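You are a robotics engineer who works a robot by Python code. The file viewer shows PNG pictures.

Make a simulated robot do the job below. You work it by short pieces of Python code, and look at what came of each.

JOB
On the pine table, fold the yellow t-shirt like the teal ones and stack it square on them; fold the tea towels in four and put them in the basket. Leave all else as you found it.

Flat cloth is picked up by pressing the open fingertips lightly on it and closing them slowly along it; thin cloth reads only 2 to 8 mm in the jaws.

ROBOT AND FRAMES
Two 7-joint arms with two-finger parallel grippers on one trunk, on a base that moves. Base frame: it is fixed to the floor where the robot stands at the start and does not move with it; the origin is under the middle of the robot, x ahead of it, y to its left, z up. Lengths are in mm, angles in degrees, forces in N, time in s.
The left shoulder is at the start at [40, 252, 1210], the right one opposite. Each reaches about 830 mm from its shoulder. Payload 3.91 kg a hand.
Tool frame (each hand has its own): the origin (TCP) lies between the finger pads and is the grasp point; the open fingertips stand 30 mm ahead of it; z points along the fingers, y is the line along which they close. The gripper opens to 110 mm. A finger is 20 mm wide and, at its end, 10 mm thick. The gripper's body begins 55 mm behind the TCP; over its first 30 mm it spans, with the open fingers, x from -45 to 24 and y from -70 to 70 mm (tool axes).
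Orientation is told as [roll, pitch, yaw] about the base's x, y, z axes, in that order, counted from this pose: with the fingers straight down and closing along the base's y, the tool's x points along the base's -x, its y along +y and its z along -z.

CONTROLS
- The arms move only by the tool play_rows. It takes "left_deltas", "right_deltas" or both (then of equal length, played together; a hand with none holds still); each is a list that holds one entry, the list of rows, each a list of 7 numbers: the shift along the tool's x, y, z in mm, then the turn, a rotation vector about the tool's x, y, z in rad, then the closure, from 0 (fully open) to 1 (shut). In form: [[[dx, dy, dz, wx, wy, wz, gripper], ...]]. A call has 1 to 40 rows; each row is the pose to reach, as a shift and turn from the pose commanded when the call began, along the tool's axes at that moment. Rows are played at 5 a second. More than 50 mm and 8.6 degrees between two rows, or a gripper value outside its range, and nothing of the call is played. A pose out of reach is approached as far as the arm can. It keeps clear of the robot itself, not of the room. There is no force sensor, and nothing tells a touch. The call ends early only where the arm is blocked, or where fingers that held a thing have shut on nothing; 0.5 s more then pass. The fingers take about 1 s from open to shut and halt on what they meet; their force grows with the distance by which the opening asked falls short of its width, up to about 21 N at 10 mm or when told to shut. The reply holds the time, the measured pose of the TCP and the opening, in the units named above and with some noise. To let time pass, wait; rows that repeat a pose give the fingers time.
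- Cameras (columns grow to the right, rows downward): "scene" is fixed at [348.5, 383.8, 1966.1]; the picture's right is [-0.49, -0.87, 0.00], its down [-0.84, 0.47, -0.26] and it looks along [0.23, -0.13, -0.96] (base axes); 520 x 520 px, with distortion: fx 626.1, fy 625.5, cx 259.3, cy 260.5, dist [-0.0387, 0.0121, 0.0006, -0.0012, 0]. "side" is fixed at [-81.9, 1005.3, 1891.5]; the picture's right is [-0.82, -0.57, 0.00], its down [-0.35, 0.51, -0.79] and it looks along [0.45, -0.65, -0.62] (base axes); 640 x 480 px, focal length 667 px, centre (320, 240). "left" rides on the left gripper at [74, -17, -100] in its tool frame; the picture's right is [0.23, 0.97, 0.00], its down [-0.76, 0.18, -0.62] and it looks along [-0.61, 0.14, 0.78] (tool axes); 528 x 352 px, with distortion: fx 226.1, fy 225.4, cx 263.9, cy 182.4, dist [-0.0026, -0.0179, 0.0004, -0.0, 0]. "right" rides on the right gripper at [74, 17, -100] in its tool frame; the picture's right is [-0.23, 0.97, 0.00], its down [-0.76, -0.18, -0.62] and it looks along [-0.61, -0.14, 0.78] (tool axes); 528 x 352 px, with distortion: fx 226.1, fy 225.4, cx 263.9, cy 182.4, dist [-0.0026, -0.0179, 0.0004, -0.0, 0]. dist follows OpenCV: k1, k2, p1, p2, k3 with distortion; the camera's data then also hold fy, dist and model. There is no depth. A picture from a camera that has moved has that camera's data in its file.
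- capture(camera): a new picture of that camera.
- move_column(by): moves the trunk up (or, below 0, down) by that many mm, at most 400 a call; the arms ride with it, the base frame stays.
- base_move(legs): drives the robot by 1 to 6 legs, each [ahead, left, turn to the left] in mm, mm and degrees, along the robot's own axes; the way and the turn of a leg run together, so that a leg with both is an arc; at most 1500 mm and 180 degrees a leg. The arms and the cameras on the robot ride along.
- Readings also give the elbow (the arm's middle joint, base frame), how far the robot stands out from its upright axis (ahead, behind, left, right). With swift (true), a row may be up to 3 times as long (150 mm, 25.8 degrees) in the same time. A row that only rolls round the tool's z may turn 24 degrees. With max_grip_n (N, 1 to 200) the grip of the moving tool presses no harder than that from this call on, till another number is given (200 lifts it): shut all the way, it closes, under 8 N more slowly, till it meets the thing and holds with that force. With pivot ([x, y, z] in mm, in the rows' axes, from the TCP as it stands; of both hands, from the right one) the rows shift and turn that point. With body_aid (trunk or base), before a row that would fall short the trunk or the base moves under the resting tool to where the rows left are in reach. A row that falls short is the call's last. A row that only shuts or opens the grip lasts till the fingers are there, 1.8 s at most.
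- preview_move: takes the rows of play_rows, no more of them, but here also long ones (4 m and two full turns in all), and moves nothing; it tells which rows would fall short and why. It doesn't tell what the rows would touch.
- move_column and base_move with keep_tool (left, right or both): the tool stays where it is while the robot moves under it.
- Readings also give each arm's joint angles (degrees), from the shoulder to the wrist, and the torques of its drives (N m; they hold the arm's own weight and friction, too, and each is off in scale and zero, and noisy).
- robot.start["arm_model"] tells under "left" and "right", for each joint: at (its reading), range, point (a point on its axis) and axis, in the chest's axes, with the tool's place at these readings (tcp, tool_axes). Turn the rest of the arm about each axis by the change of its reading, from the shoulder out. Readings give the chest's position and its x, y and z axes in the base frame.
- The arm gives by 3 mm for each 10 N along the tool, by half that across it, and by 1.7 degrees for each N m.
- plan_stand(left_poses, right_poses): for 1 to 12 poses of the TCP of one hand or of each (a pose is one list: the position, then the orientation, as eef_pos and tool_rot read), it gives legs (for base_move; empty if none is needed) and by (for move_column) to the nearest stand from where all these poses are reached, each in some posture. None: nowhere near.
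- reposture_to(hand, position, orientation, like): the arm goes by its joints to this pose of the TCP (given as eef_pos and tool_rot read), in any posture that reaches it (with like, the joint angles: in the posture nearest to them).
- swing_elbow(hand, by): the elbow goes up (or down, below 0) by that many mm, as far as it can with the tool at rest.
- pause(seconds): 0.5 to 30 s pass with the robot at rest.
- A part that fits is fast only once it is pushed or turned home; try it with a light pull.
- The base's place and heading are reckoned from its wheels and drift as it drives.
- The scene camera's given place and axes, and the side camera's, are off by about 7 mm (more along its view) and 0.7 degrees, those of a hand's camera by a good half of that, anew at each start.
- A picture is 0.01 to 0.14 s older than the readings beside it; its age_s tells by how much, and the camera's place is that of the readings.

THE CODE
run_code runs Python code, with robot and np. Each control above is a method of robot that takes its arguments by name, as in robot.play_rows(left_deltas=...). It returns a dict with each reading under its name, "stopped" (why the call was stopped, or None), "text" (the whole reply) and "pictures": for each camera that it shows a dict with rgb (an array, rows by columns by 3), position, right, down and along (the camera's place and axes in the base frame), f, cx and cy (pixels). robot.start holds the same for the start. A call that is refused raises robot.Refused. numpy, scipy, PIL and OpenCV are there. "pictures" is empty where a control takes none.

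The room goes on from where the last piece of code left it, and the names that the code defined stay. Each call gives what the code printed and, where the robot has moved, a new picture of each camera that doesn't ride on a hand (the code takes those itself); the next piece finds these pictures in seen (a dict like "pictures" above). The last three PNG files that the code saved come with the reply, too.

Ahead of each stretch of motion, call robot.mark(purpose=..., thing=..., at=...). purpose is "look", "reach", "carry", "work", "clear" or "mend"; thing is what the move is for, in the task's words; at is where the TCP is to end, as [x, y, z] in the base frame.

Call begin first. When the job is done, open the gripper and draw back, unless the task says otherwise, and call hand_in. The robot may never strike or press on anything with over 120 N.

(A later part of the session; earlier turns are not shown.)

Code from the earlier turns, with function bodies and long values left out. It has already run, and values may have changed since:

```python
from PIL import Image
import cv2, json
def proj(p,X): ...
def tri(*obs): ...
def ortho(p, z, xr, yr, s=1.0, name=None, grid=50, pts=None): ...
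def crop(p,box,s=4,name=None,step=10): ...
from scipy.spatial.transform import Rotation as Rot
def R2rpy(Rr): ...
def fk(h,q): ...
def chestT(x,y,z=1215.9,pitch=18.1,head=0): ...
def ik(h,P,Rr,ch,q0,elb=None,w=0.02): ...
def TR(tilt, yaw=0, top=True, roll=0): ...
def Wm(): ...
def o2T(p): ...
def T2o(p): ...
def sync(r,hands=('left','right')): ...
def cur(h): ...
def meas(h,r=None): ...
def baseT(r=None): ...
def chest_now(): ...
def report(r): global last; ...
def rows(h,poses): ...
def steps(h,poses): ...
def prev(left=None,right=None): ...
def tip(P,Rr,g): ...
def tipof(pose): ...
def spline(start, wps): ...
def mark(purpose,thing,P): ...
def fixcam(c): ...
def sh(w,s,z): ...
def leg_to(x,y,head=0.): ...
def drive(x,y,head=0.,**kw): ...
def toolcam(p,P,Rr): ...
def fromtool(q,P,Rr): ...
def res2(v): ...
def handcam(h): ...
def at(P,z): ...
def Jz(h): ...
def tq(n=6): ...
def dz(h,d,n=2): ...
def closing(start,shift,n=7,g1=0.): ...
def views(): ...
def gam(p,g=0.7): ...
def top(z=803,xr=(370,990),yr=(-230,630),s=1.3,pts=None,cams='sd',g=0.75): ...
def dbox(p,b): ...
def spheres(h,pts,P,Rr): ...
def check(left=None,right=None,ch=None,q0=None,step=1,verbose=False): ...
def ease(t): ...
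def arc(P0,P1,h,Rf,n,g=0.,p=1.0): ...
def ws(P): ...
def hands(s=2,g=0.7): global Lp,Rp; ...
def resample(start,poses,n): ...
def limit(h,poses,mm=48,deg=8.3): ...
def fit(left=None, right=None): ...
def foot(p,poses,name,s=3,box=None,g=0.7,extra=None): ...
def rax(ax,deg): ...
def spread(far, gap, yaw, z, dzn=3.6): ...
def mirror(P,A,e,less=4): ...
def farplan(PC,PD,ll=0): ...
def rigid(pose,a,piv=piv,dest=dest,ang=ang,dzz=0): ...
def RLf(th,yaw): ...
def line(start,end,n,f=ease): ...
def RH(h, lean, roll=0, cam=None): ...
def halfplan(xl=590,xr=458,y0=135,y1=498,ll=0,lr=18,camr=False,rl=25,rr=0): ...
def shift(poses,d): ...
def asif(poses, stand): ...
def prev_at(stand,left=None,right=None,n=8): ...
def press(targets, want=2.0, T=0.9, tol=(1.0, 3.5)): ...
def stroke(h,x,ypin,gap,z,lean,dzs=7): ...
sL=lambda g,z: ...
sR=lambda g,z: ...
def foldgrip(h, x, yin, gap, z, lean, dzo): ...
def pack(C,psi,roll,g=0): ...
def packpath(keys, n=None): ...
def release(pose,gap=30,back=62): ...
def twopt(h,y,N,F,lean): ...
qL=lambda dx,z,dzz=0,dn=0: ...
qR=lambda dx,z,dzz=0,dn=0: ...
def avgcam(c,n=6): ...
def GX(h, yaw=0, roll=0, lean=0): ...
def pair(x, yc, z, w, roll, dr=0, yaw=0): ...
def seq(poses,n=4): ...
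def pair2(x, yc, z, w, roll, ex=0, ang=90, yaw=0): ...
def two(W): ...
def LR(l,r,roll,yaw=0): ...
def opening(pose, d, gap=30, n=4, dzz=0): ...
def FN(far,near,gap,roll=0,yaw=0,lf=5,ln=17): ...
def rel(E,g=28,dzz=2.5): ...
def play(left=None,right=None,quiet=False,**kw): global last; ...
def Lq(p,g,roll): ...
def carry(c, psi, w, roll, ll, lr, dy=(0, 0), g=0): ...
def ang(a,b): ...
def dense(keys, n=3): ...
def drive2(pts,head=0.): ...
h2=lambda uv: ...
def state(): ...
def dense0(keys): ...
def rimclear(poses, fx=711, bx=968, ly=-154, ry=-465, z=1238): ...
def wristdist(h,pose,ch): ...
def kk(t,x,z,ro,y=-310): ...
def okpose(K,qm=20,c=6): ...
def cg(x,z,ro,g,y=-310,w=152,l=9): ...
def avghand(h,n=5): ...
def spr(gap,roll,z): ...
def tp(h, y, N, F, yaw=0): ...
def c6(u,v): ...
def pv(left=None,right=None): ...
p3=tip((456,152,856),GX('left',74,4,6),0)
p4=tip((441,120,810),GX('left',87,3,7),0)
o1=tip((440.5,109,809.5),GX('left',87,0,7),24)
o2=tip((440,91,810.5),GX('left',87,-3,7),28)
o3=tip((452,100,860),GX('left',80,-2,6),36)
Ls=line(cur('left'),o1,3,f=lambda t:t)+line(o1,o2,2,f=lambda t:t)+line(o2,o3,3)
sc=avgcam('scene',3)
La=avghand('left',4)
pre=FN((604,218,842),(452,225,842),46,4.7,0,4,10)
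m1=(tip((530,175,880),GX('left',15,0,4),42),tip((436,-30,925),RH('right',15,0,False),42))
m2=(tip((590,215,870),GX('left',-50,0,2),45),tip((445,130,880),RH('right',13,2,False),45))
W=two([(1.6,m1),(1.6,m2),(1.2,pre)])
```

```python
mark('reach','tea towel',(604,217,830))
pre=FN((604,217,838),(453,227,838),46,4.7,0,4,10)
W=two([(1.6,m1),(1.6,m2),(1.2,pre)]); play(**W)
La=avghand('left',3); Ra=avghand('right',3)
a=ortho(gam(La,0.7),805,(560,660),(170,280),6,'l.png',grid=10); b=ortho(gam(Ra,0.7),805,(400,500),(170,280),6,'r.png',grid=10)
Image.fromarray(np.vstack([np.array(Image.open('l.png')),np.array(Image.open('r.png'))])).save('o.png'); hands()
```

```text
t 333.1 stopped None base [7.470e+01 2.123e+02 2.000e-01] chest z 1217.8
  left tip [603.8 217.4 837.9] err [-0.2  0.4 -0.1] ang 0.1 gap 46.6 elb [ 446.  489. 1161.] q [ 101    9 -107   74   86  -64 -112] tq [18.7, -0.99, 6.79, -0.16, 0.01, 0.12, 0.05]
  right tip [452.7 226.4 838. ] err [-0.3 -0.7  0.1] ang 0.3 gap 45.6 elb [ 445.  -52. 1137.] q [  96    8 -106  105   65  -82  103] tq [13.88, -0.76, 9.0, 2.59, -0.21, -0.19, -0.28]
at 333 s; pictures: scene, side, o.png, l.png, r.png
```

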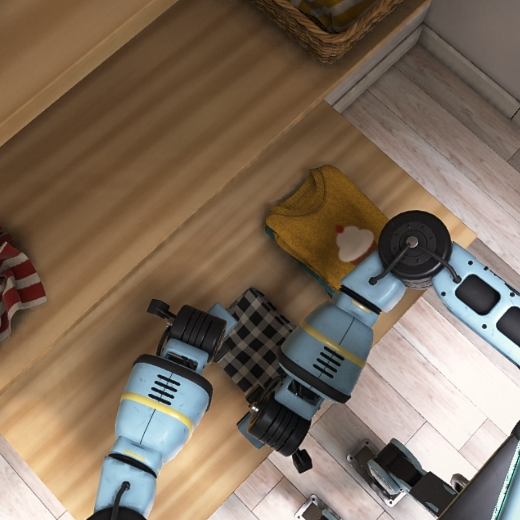

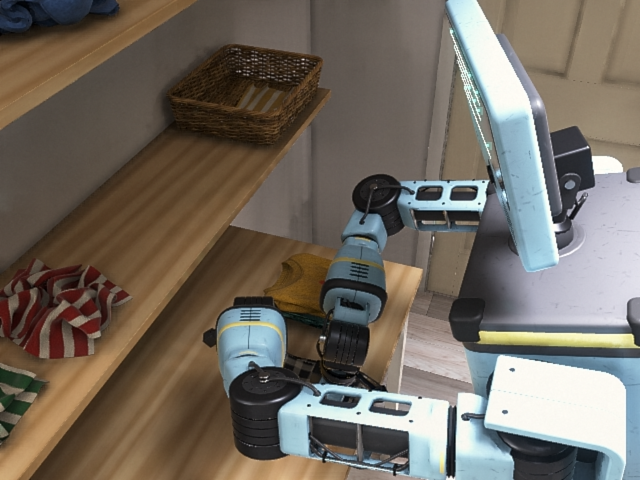

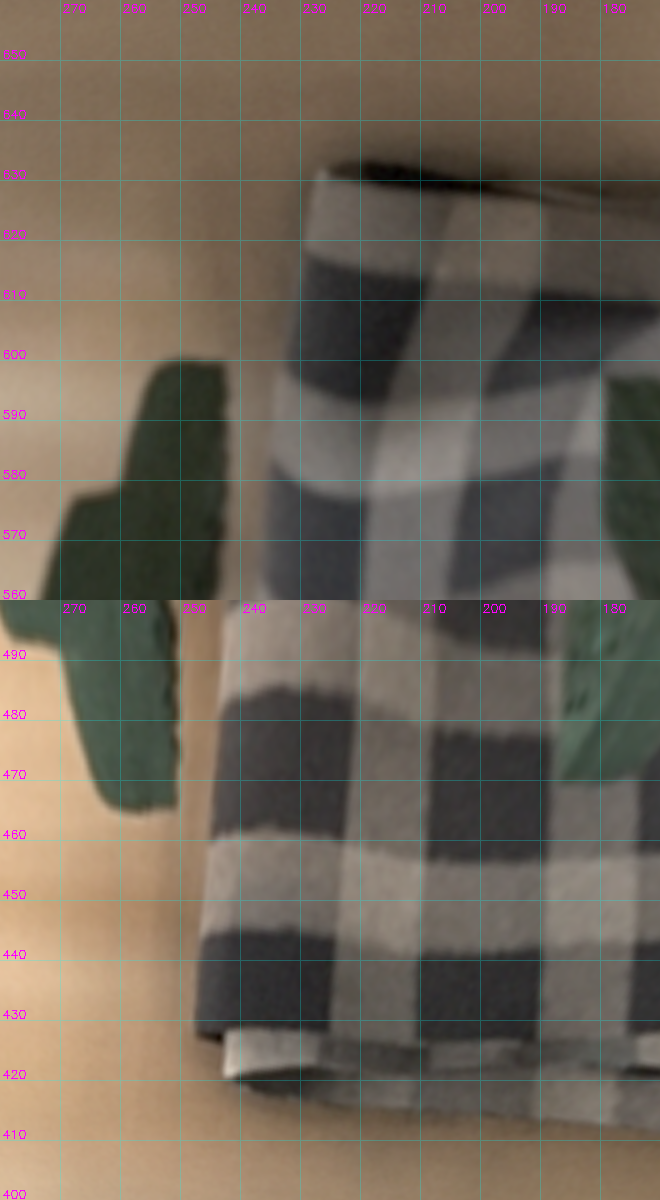

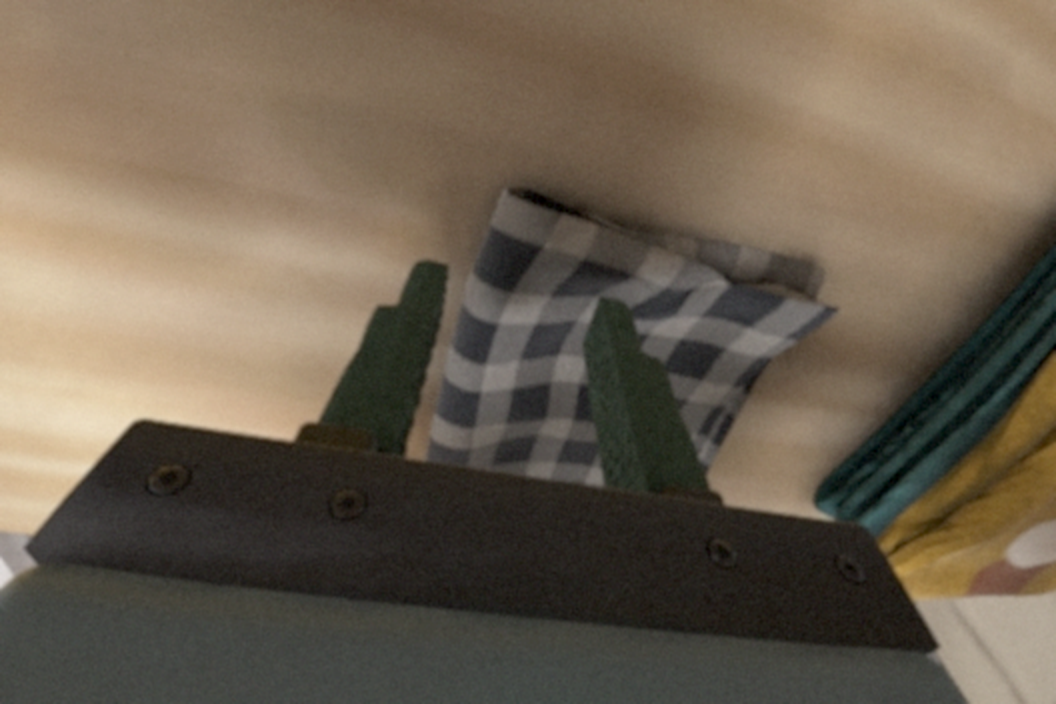

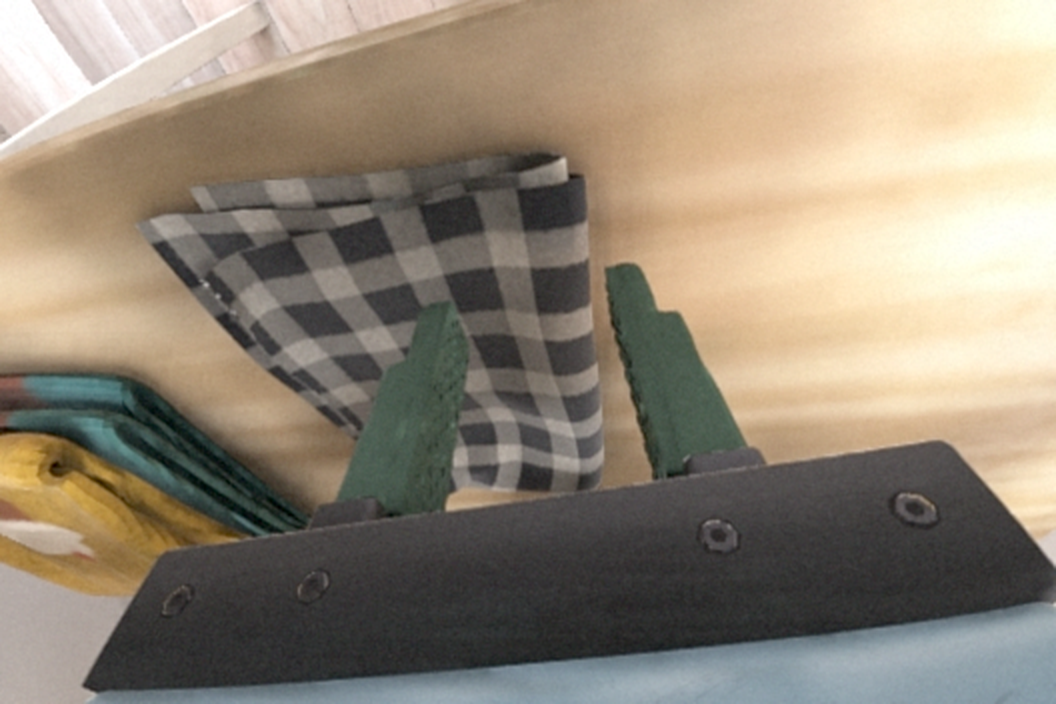

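```python
g=FN((604,215,799.6),(453,227.5,799.4),46,4.7,-4,4,10)
W=two([(1.0,g)]); play(**W)
Lc=closing(cur('left'),(-1.3,-19,0),8); Rc=closing(cur('right'),(-1.3,-19,0),8)
play(left=Lc+[Lc[-1]],right=Rc+[Rc[-1]])
hands()
```

```text
t 334.7 stopped None base [7.480e+01 2.123e+02 2.000e-01] chest z 1217.4
  left tip [603.8 214.8 802.2] err [-0.2 -0.4  2.6] ang 0.4 gap 46.6 elb [ 444.  476. 1141.] q [  97    6 -110   69   86  -61 -118] tq [15.72, -0.97, 4.65, 0.3, -0.12, 0.52, 0.09]
  right tip [452.7 227.3 801.5] err [-0.3 -0.3  2.2] ang 0.1 gap 45.6 elb [ 440.  -45. 1115.] q [  93    6 -109  101   62  -80  106] tq [11.85, -1.39, 7.38, 3.31, 0.21, 0.31, -0.29]
t 337.0 stopped None base [7.470e+01 2.123e+02 2.000e-01] chest z 1217.2
  left tip [602.7 196.2 803.7] err [-0.2  0.3  4.1] ang 0.5 gap 7.8 elb [ 443.  462. 1139.] q [  97    4 -109   68   85  -62 -118] tq [14.73, -1.77, 3.89, 0.18, -0.08, 0.43, 0.11]
  right tip [452.2 209.9 802.9] err [0.3 1.4 3.5] ang 0.3 gap 11.6 elb [ 440.  -61. 1117.] q [  93    9 -109  104   61  -80  106] tq [10.96, -0.21, 5.67, 3.13, 0.67, -0.33, -0.28]
at 337 s; pictures: scene, side, l.png, r.png
```

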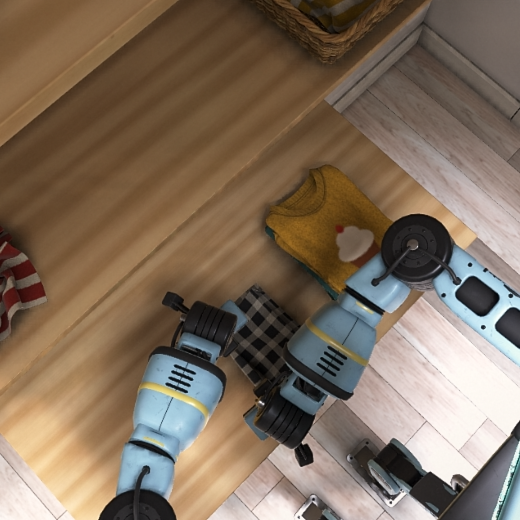

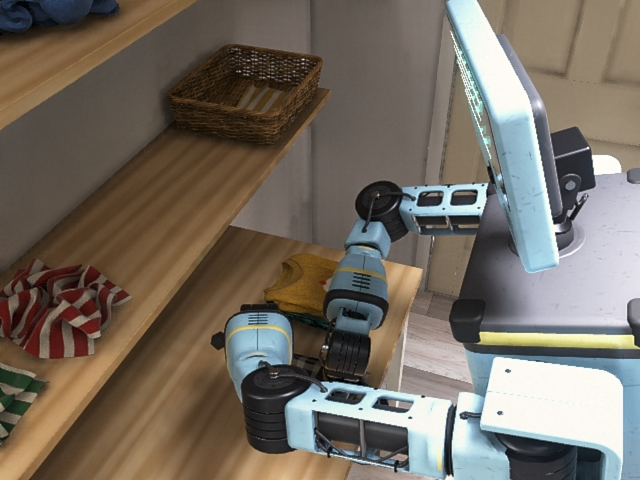

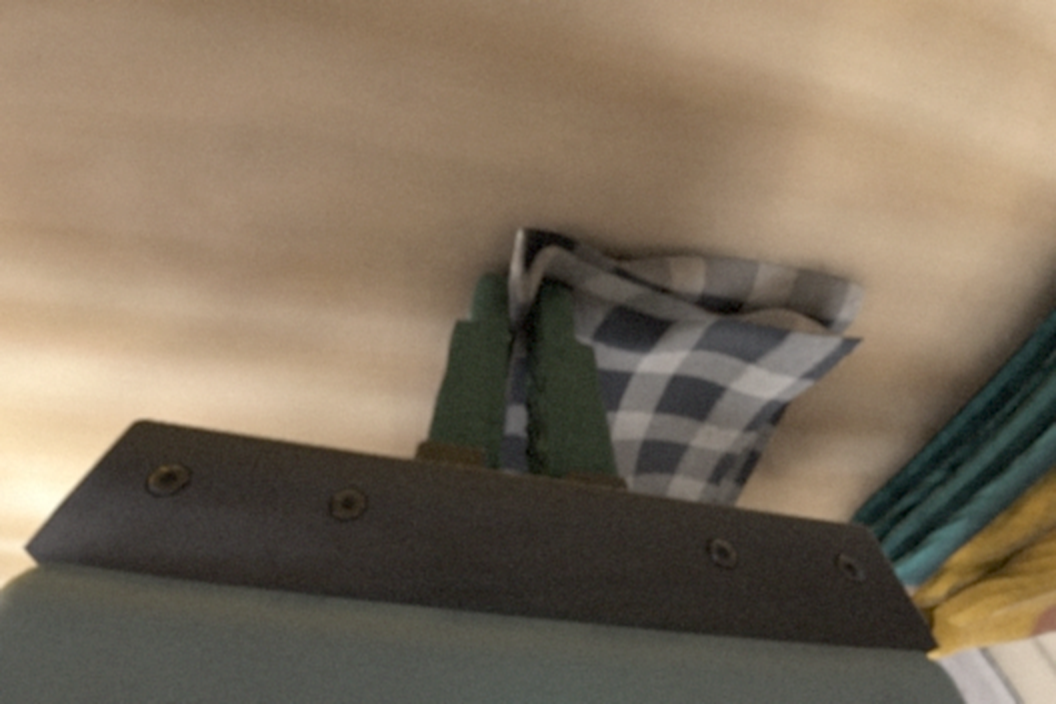

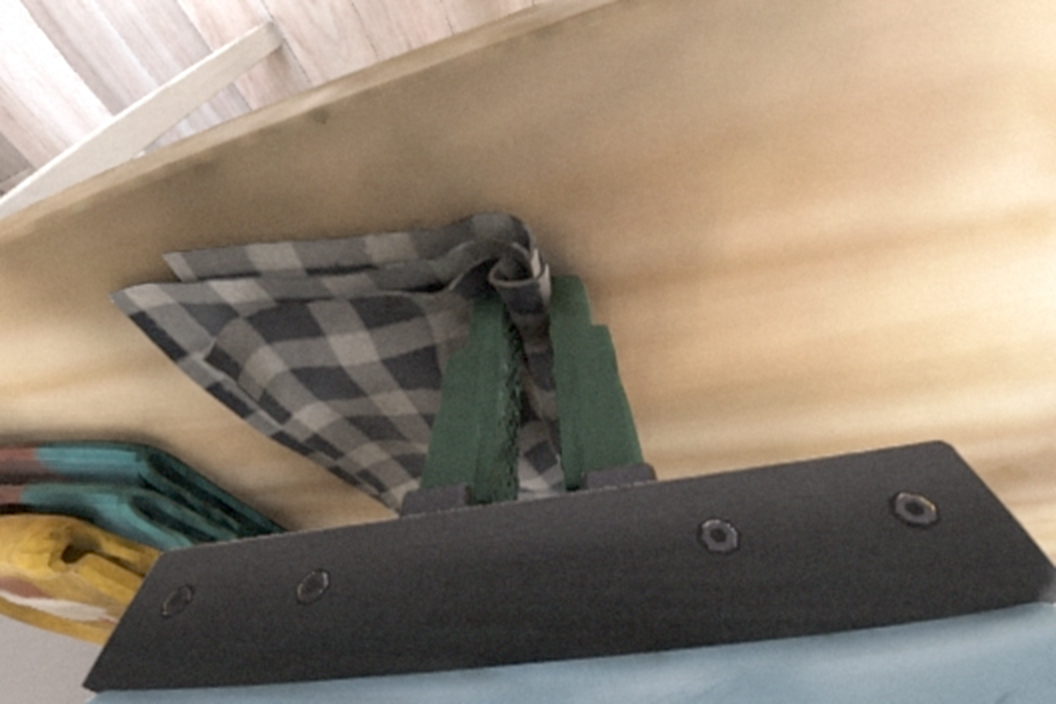

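```python
l0,r0=tipof(cur('left')),tipof(cur('right')); c0=(l0+r0)/2; w0=np.linalg.norm((l0-r0)[:2]); ps0=np.degrees(np.arctan2(*(l0-r0)[1::-1])); print(c0,w0,ps0)
k0=(0,(c0,ps0,w0,4.7,-4,10,-4-ps0,-4-ps0))
a=carry(c0,ps0,w0,4.7,-4,10,(-4-ps0,-4-ps0)); print([np.degrees(Rot.from_matrix(a[i][1]@cur(h)[1].T).magnitude()).round(1) for i,h in enumerate(('left','right'))])
keys=[k0,(1.6,((498,160,940),ps0+14,152,0,2,14,0,0)),(1.6,((478,180,1140),58,152,10,7,10,0,0)),(1.6,((492,212,1325),90,152,18,9,9,0,0))]
W=dense(keys); check(**W); print(pv(**W),len(W['left']))
```

```text
[527.2  202.25 799.5 ] 151.51650075156837 -4.732238142479706
[np.float64(0.0), np.float64(0.0)]
left ikerr 0.0 {'shelf': (30, 'cam', 9), 'upper': (192, 'body', 23), 'wall': (278, 'cam', 0), 'table': (75, 'body', 0), 'basket': (278, 'body', 8)} qmin [  97.    1. -109.   66.   86.  -93. -118.] qmax [151.  29. -87. 104. 118. -62. -17.]
right ikerr 0.0 {'shelf': (199, 'fore', 3), 'upper': (192, 'body', 23), 'wall': (445, 'body', 23), 'table': (76, 'body', 0), 'basket': (203, 'fore', 4)} qmin [  93.   10. -109.   98.   61. -105.  -12.] qmax [139.  35. -70. 136. 109. -80. 107.]
arm-arm (35, 'fore', 'wrist', 0)
every row is in reach 24
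at 337 s; pictures: scene, side
```

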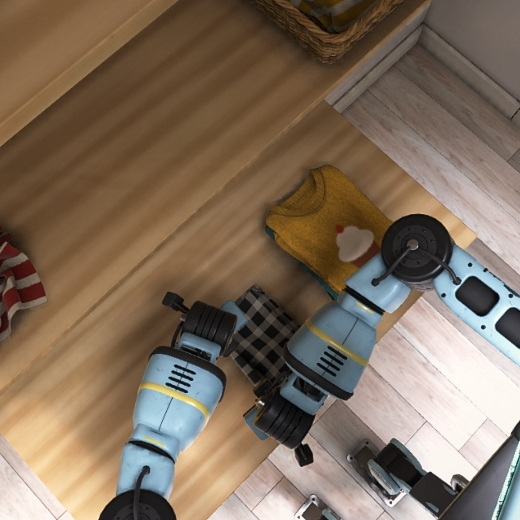

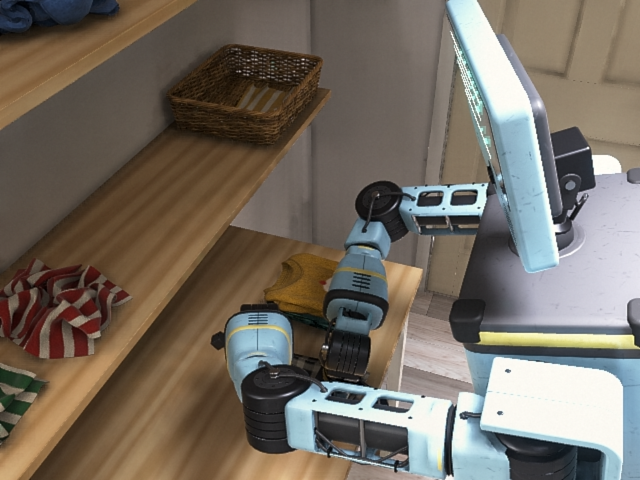

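```python
mark('carry','tea towel',(492,288,1355))
play(**W); hands()
```

```text
t 342.3 stopped None base [7.480e+01 2.123e+02 2.000e-01] chest z 1216.5
  left tip [ 491.2  285.6 1324.8] err [-0.9 -2.3 -0.3] ang 0.3 gap 3.7 elb [ 339.  597. 1422.] q [151  28 -86  98 117 -94 -17] tq [12.57, 1.09, 4.57, -4.48, -0.55, -0.61, 0.14]
  right tip [ 490.7  136.4 1326. ] err [-1.3  0.3  1. ] ang 0.5 gap 10.9 elb [ 367. -169. 1393.] q [ 143   28  -75   98  112 -101  -14] tq [11.97, 2.0, 6.93, -2.9, -0.53, -0.89, -0.31]
at 343 s; pictures: scene, side, l.png, r.png
```

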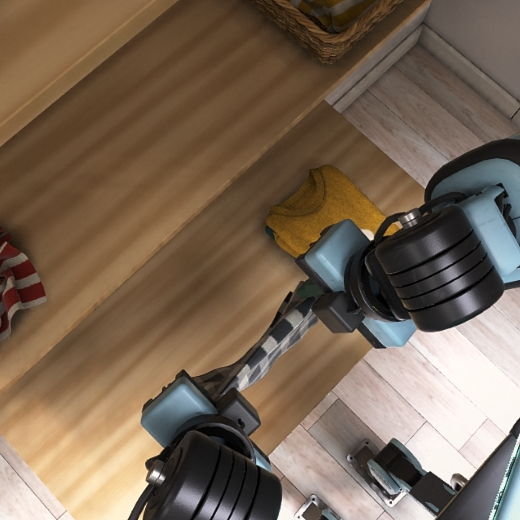

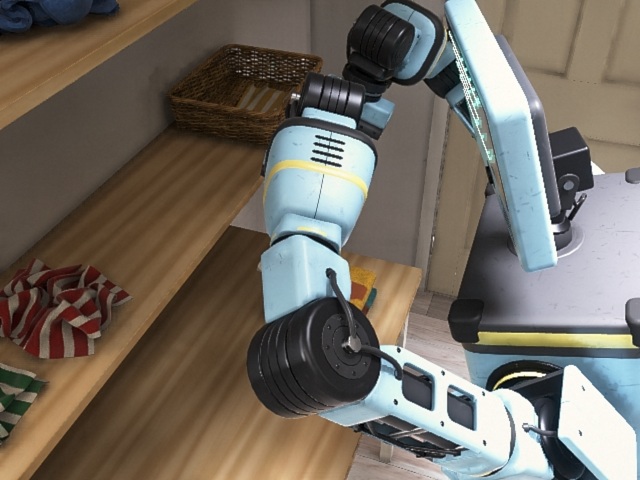

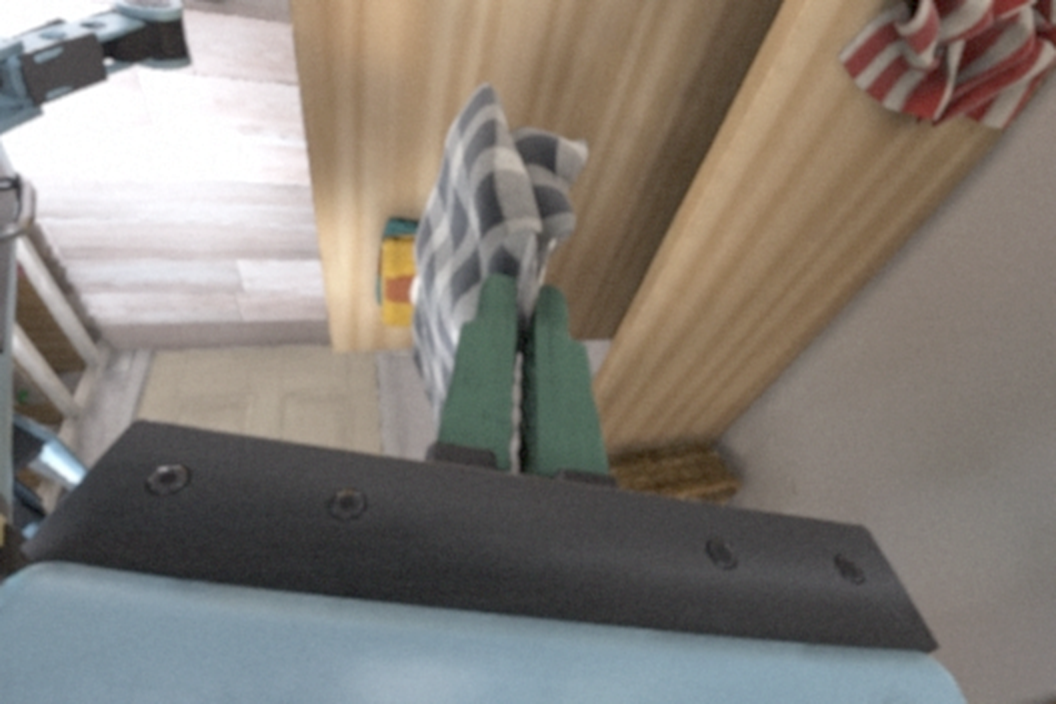

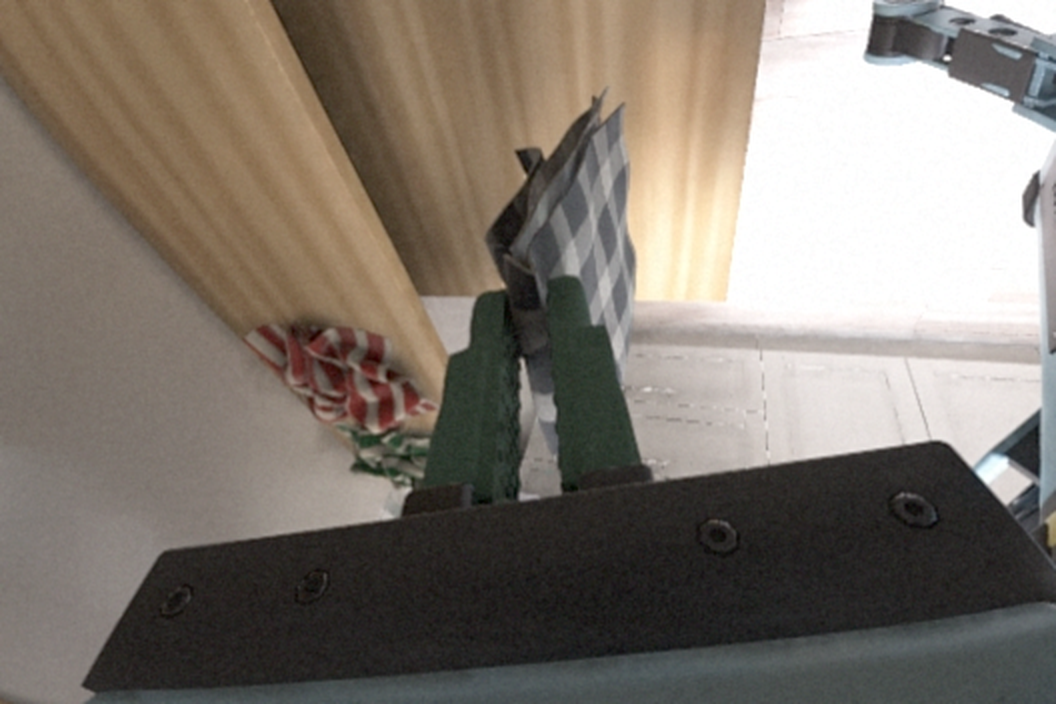

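```python
mark('carry','tea towel',(528,-234,1355))
drive2([(110,-309)],0.0); hands()
```

```text
[[ 3.420e+01 -5.213e+02 -2.000e-01]]
t 348.4 stopped None base [ 109.2 -310.4    0. ] chest z 1216.4
  left tip [ 525.2 -235.1 1325.4] err [0. 0. 0.] ang 0.0 gap 3.7 elb [ 377.   76. 1422.] q [151  28 -86  98 117 -94 -17] tq [12.5, 1.7, 4.71, -4.21, -0.54, -0.5, 0.13]
  right tip [ 524.1 -384.3 1325.9] err [0. 0. 0.] ang 0.0 gap 10.9 elb [ 399. -690. 1393.] q [ 143   28  -75   98  112 -101  -14] tq [12.46, 1.62, 6.97, -3.14, -0.51, -0.93, -0.28]
at 350 s; pictures: scene, side, l.png, r.png
```

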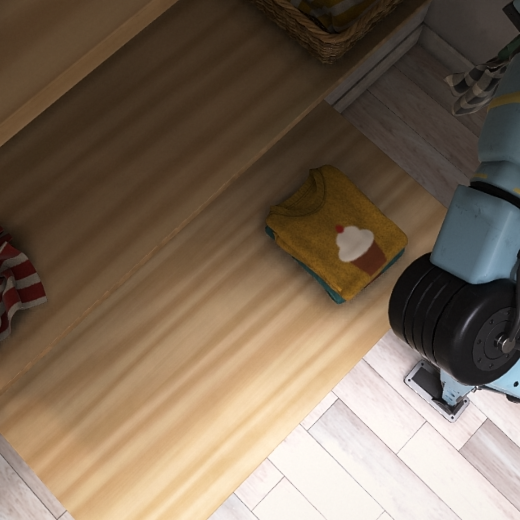

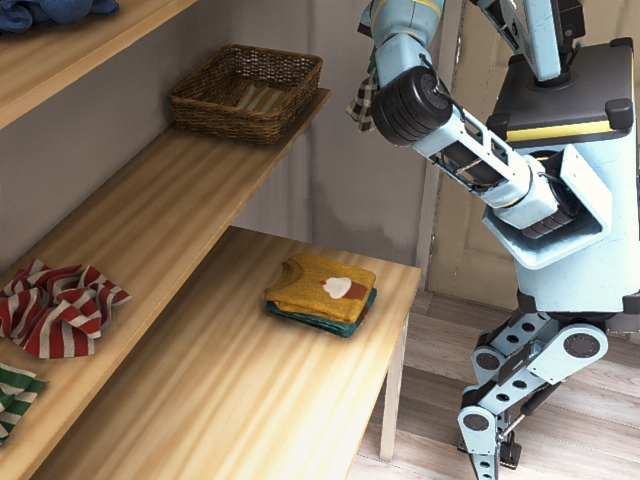

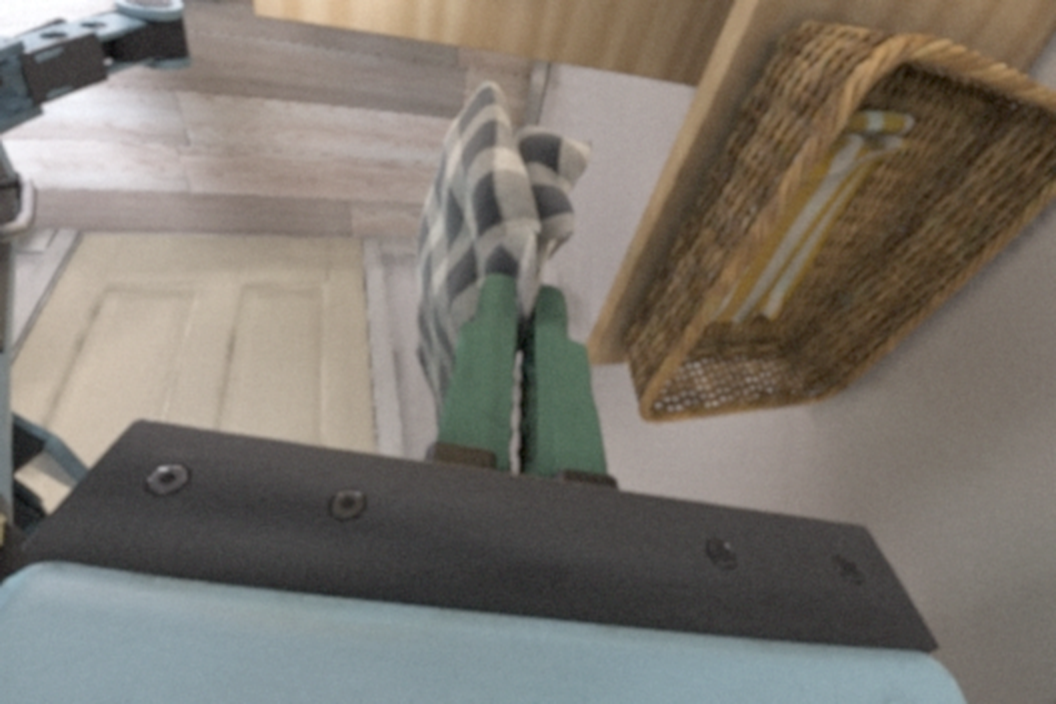

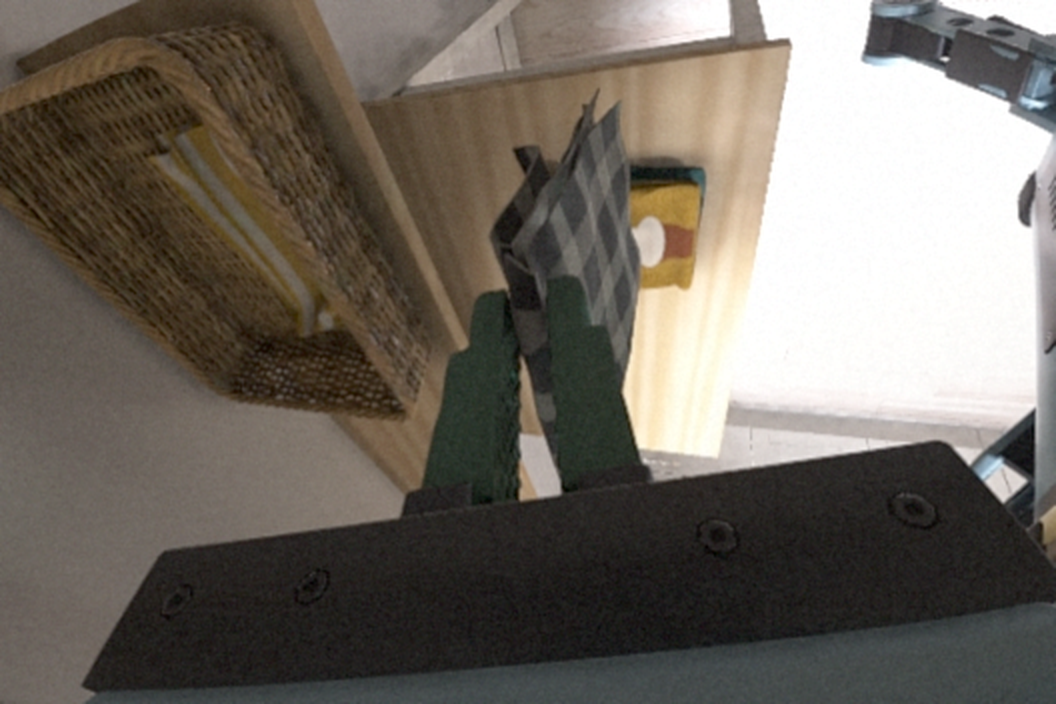

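```python
La=avghand('left',4); Ra=avghand('right',4); sd=avgcam('side',3); sc=avgcam('scene',3)
def overlay(p,polys,name,s=2,g=0.7):
    im=cv2.resize(gam(p,g)['rgb'],None,fx=s,fy=s,interpolation=cv2.INTER_CUBIC).copy()
    for P in polys:
        P=np.array(P,float); t=np.linspace(0,1,30)[:,None]
        for a,b in zip(P[:-1],P[1:]):
            Q=a+(b-a)*t; ok=((Q-p['position'])@p['along'])>0.45*np.linalg.norm(Q-p['position'],axis=1)
            for u,v in (proj(p,Q[ok])+0.5)*s-0.5 if ok.any() else []:
                if abs(u)<5000 and abs(v)<5000: cv2.circle(im,(int(round(u)),int(round(v))),1,(255,0,255),-1)
    Image.fromarray(im).save(name)
RIM=[[711,-154,1238],[968,-154,1238],[968,-465,1238],[711,-465,1238],[711,-154,1238]]
SH=[[700,-500,1150],[700,600,1150]]; TB=[[980,-296,799],[386,-296,799],[386,603,799],[980,603,799]]
overlay(La,[RIM,SH,TB],'l.png'); overlay(Ra,[RIM,SH,TB],'r.png')
crop(sd,(330,20,400,150),7,'s.png');
print(tri((La,h2((487,84))),(sd,(362,130))),tri((La,h2((588,143))),(sd,(347,110))))
```

```text
(array([ 534.6, -206.5, 1208.7]), [0.7, 0.7]) (array([ 571.3, -212. , 1246.7]), [1.8, 1.8])
at 350 s; pictures: l.png, r.png, s.png
```

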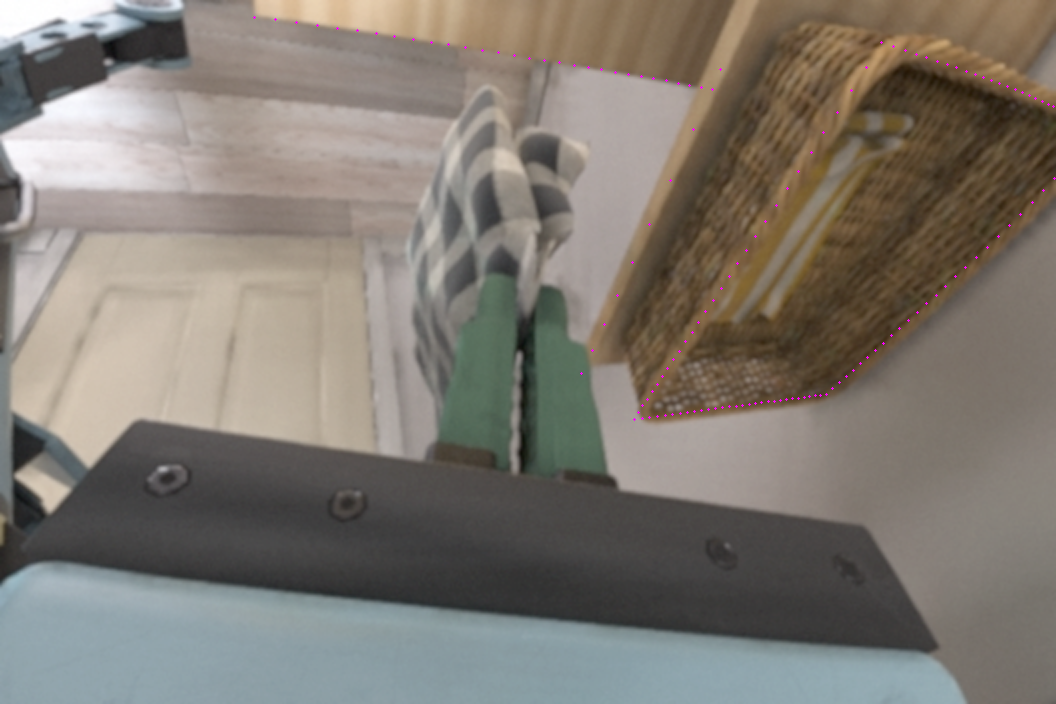

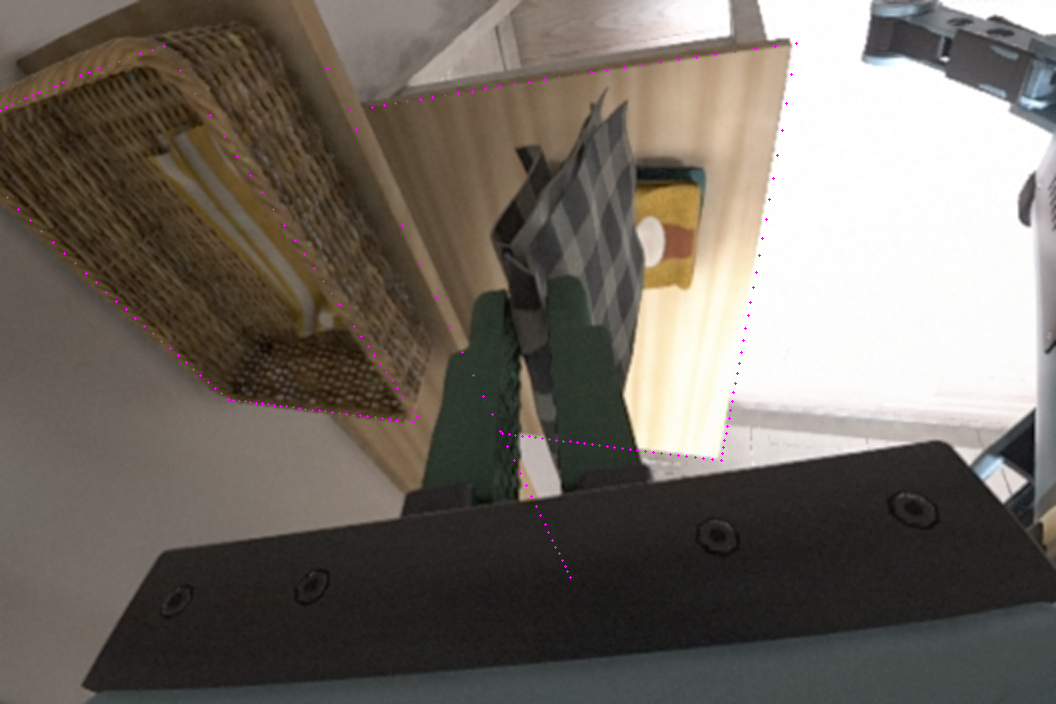

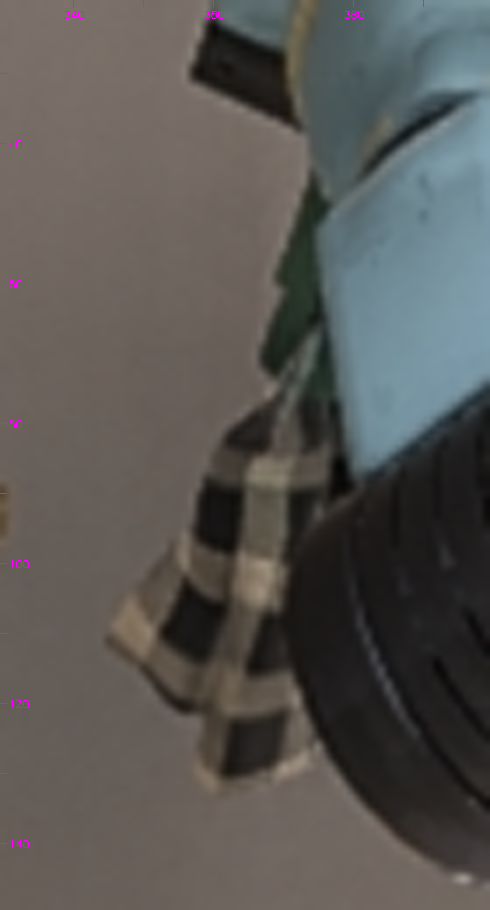

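```python
c,ps,w=state(); print(c,ps,w)
k0=(0,(c,ps,w,18,9,9,0,0))
kin=[k0,kk(1.4,655,1376,52),kk(1.0,790,1370,64),kk(1.0,864,1306,56)]
klay=[kk(0.6,851,1284,46),kk(0.6,821,1258,33),kk(0.5,798,1229,23),kk(0.5,776,1203,12),kk(0.6,759,1191,6)]
W=dense(kin+klay); check(**W); print(rimclear(W['left']),rimclear(W['right']),len(W['left'])); print(pv(**W))
W1=dense(kin); print(len(W1['left']))
```

```text
[ 524.66252567 -309.69233858 1325.64937262] 89.55142467682134 149.2574488679501
left ikerr 0.0 {'shelf': (108, 'body', 30), 'upper': (62, 'body', 10), 'wall': (145, 'body', 20), 'table': (405, 'upper', 29), 'basket': (17, 'body', 30)} qmin [126.   2. -97.  31.  69. -97. -59.] qmax [153.  28. -86.  98. 116. -56. -17.]
right ikerr 0.0 {'shelf': (108, 'body', 30), 'upper': (62, 'body', 10), 'wall': (145, 'body', 20), 'table': (470, 'upper', 29), 'basket': (17, 'body', 30)} qmin [ 124.    3.  -87.   33.   63. -101.  -58.] qmax [145.  29. -75.  99. 110. -61. -14.]
arm-arm (90, 'body', 'body', 0)
(16, 'finger', 30) (16, 'finger', 30) 31
every row is in reach
17
at 350 s; pictures: scene, side
```

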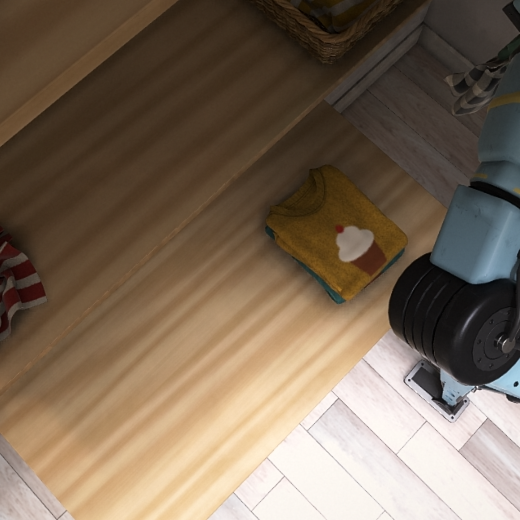

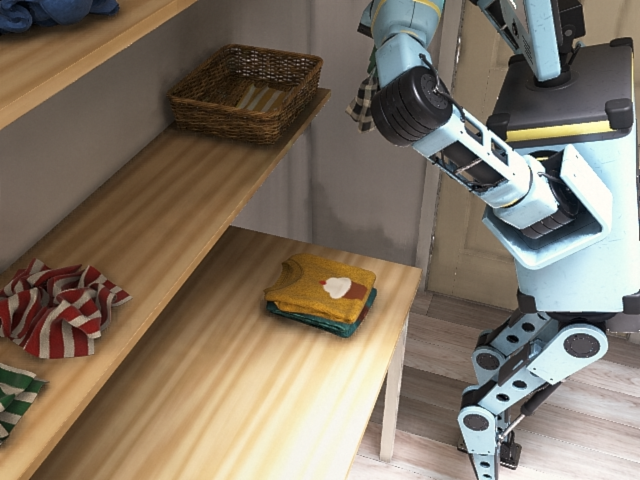

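```python
mark('carry','tea towel',(839,-234,1323))
play(**W1); hands()
sd=avgcam('side',3); crop(sd,(160,0,360,160),5,'s.png');
```

```text
t 353.5 stopped None base [ 109.3 -310.6    0. ] chest z 1216.9
  left tip [ 864.3 -235.5 1305.8] err [ 0.3 -1.5 -0.3] ang 0.3 gap 3.7 elb [ 456.  -11. 1345.] q [132  13 -95  56  76 -57 -44] tq [20.03, 2.87, 5.02, -2.48, -0.83, 0.42, 0.13]
  right tip [ 863.9 -386.5 1305.9] err [-0.1 -0.5  0. ] ang 0.3 gap 10.9 elb [ 462. -609. 1326.] q [128  14 -85  57  68 -62 -45] tq [19.43, 3.04, 7.32, -0.75, -0.91, 0.31, -0.27]
at 354 s; pictures: scene, side, l.png, r.png, s.png
```

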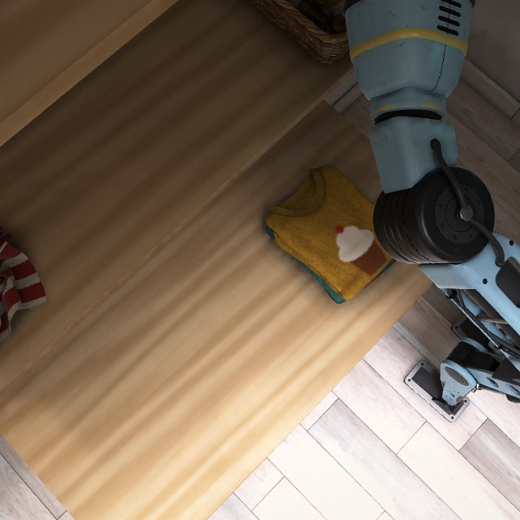

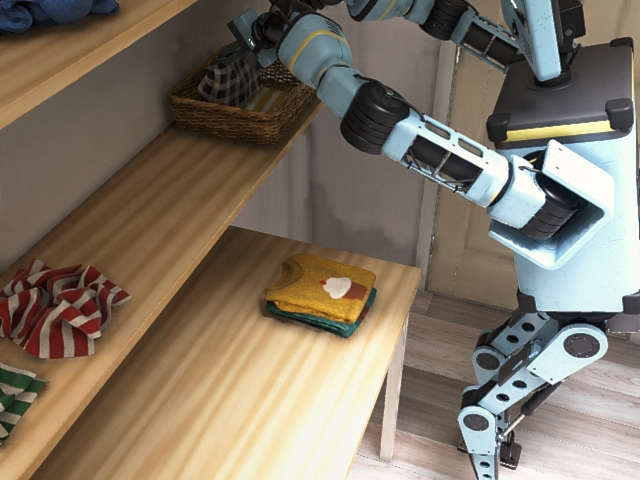

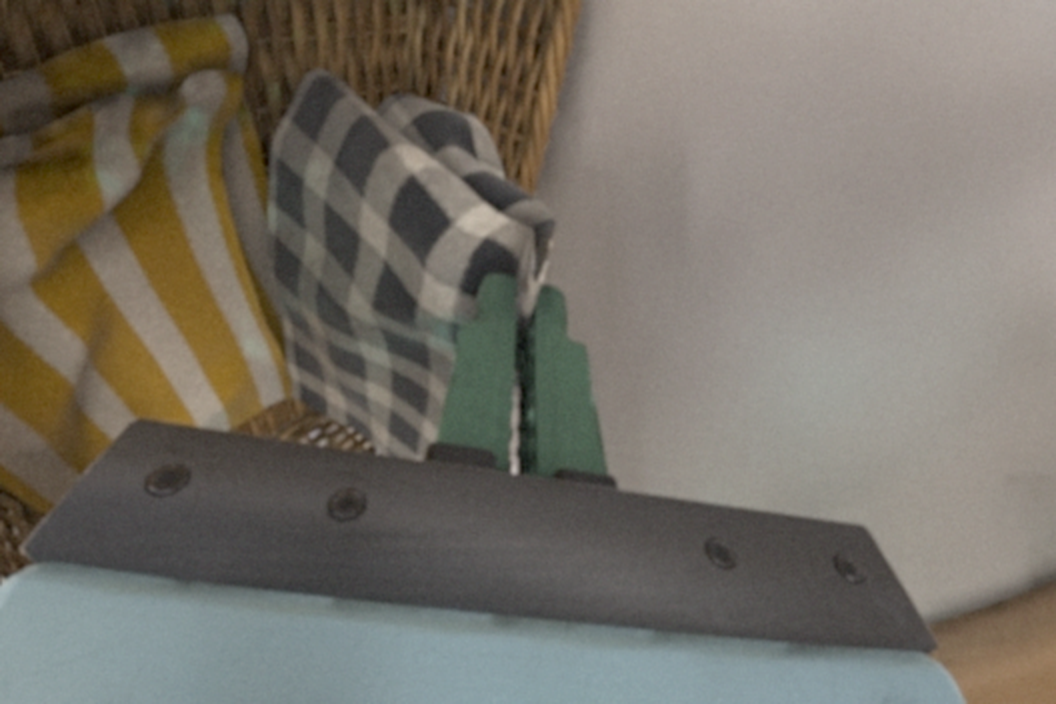

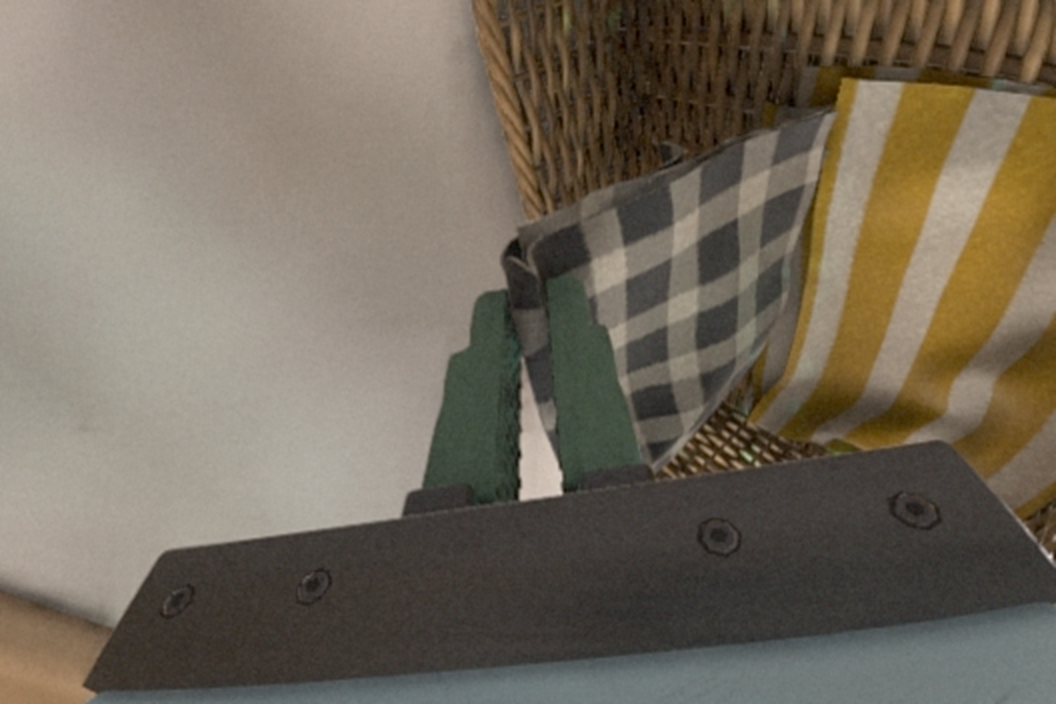

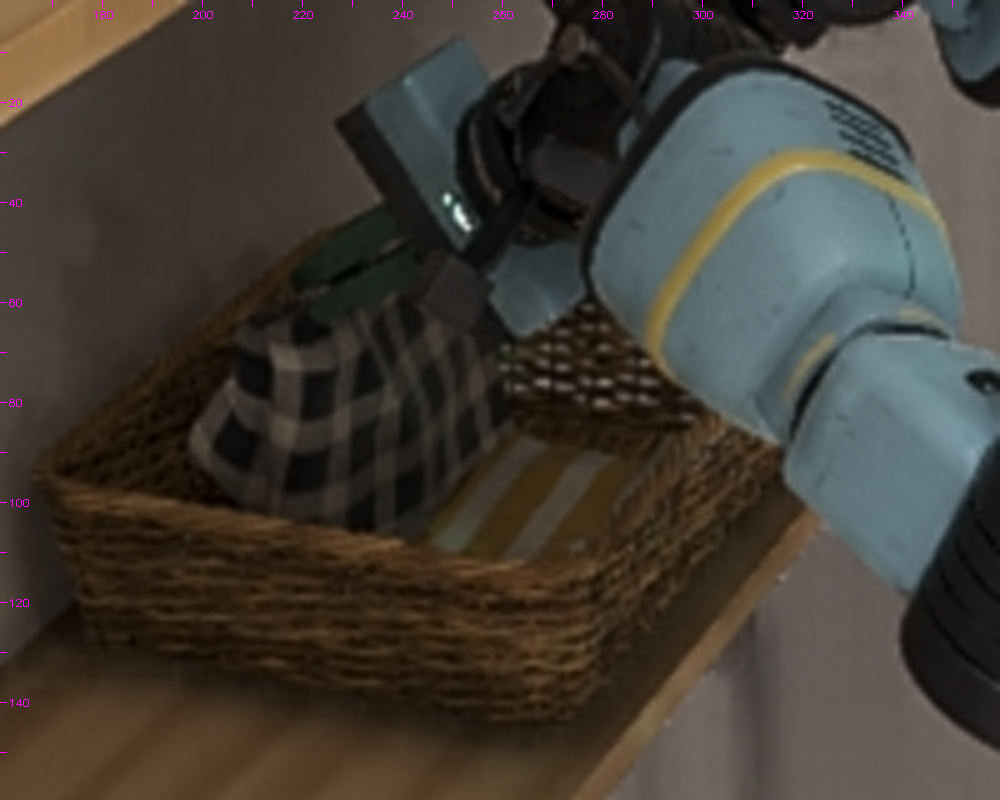

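```python
mark('carry','tea towel',(756,-234,1221))
W=dense([kk(0,864,1306,56)]+[kk(0.8,850,1284,46)]+klay[1:]); play(**W); hands()
sd=avgcam('side',3); crop(sd,(160,0,360,160),5,'s.png');
```

```text
t 357.5 stopped None base [ 109.3 -310.6    0. ] chest z 1216.4
  left tip [ 759.2 -234.9 1190.7] err [ 0.1 -0.9 -0.3] ang 0.1 gap 3.7 elb [ 470.  -74. 1315.] q [126   2 -88  32 102 -97 -58] tq [20.93, 1.82, 3.36, -1.16, -0.14, -0.14, 0.08]
  right tip [ 758.7 -387.  1190.3] err [-0.3 -1.1 -0.7] ang 0.3 gap 10.5 elb [ 473. -546. 1305.] q [ 124    3  -79   33   94 -100  -58] tq [20.35, 2.38, 5.5, 0.73, -0.16, -0.28, -0.31]
at 358 s; pictures: scene, side, l.png, r.png, s.png
```

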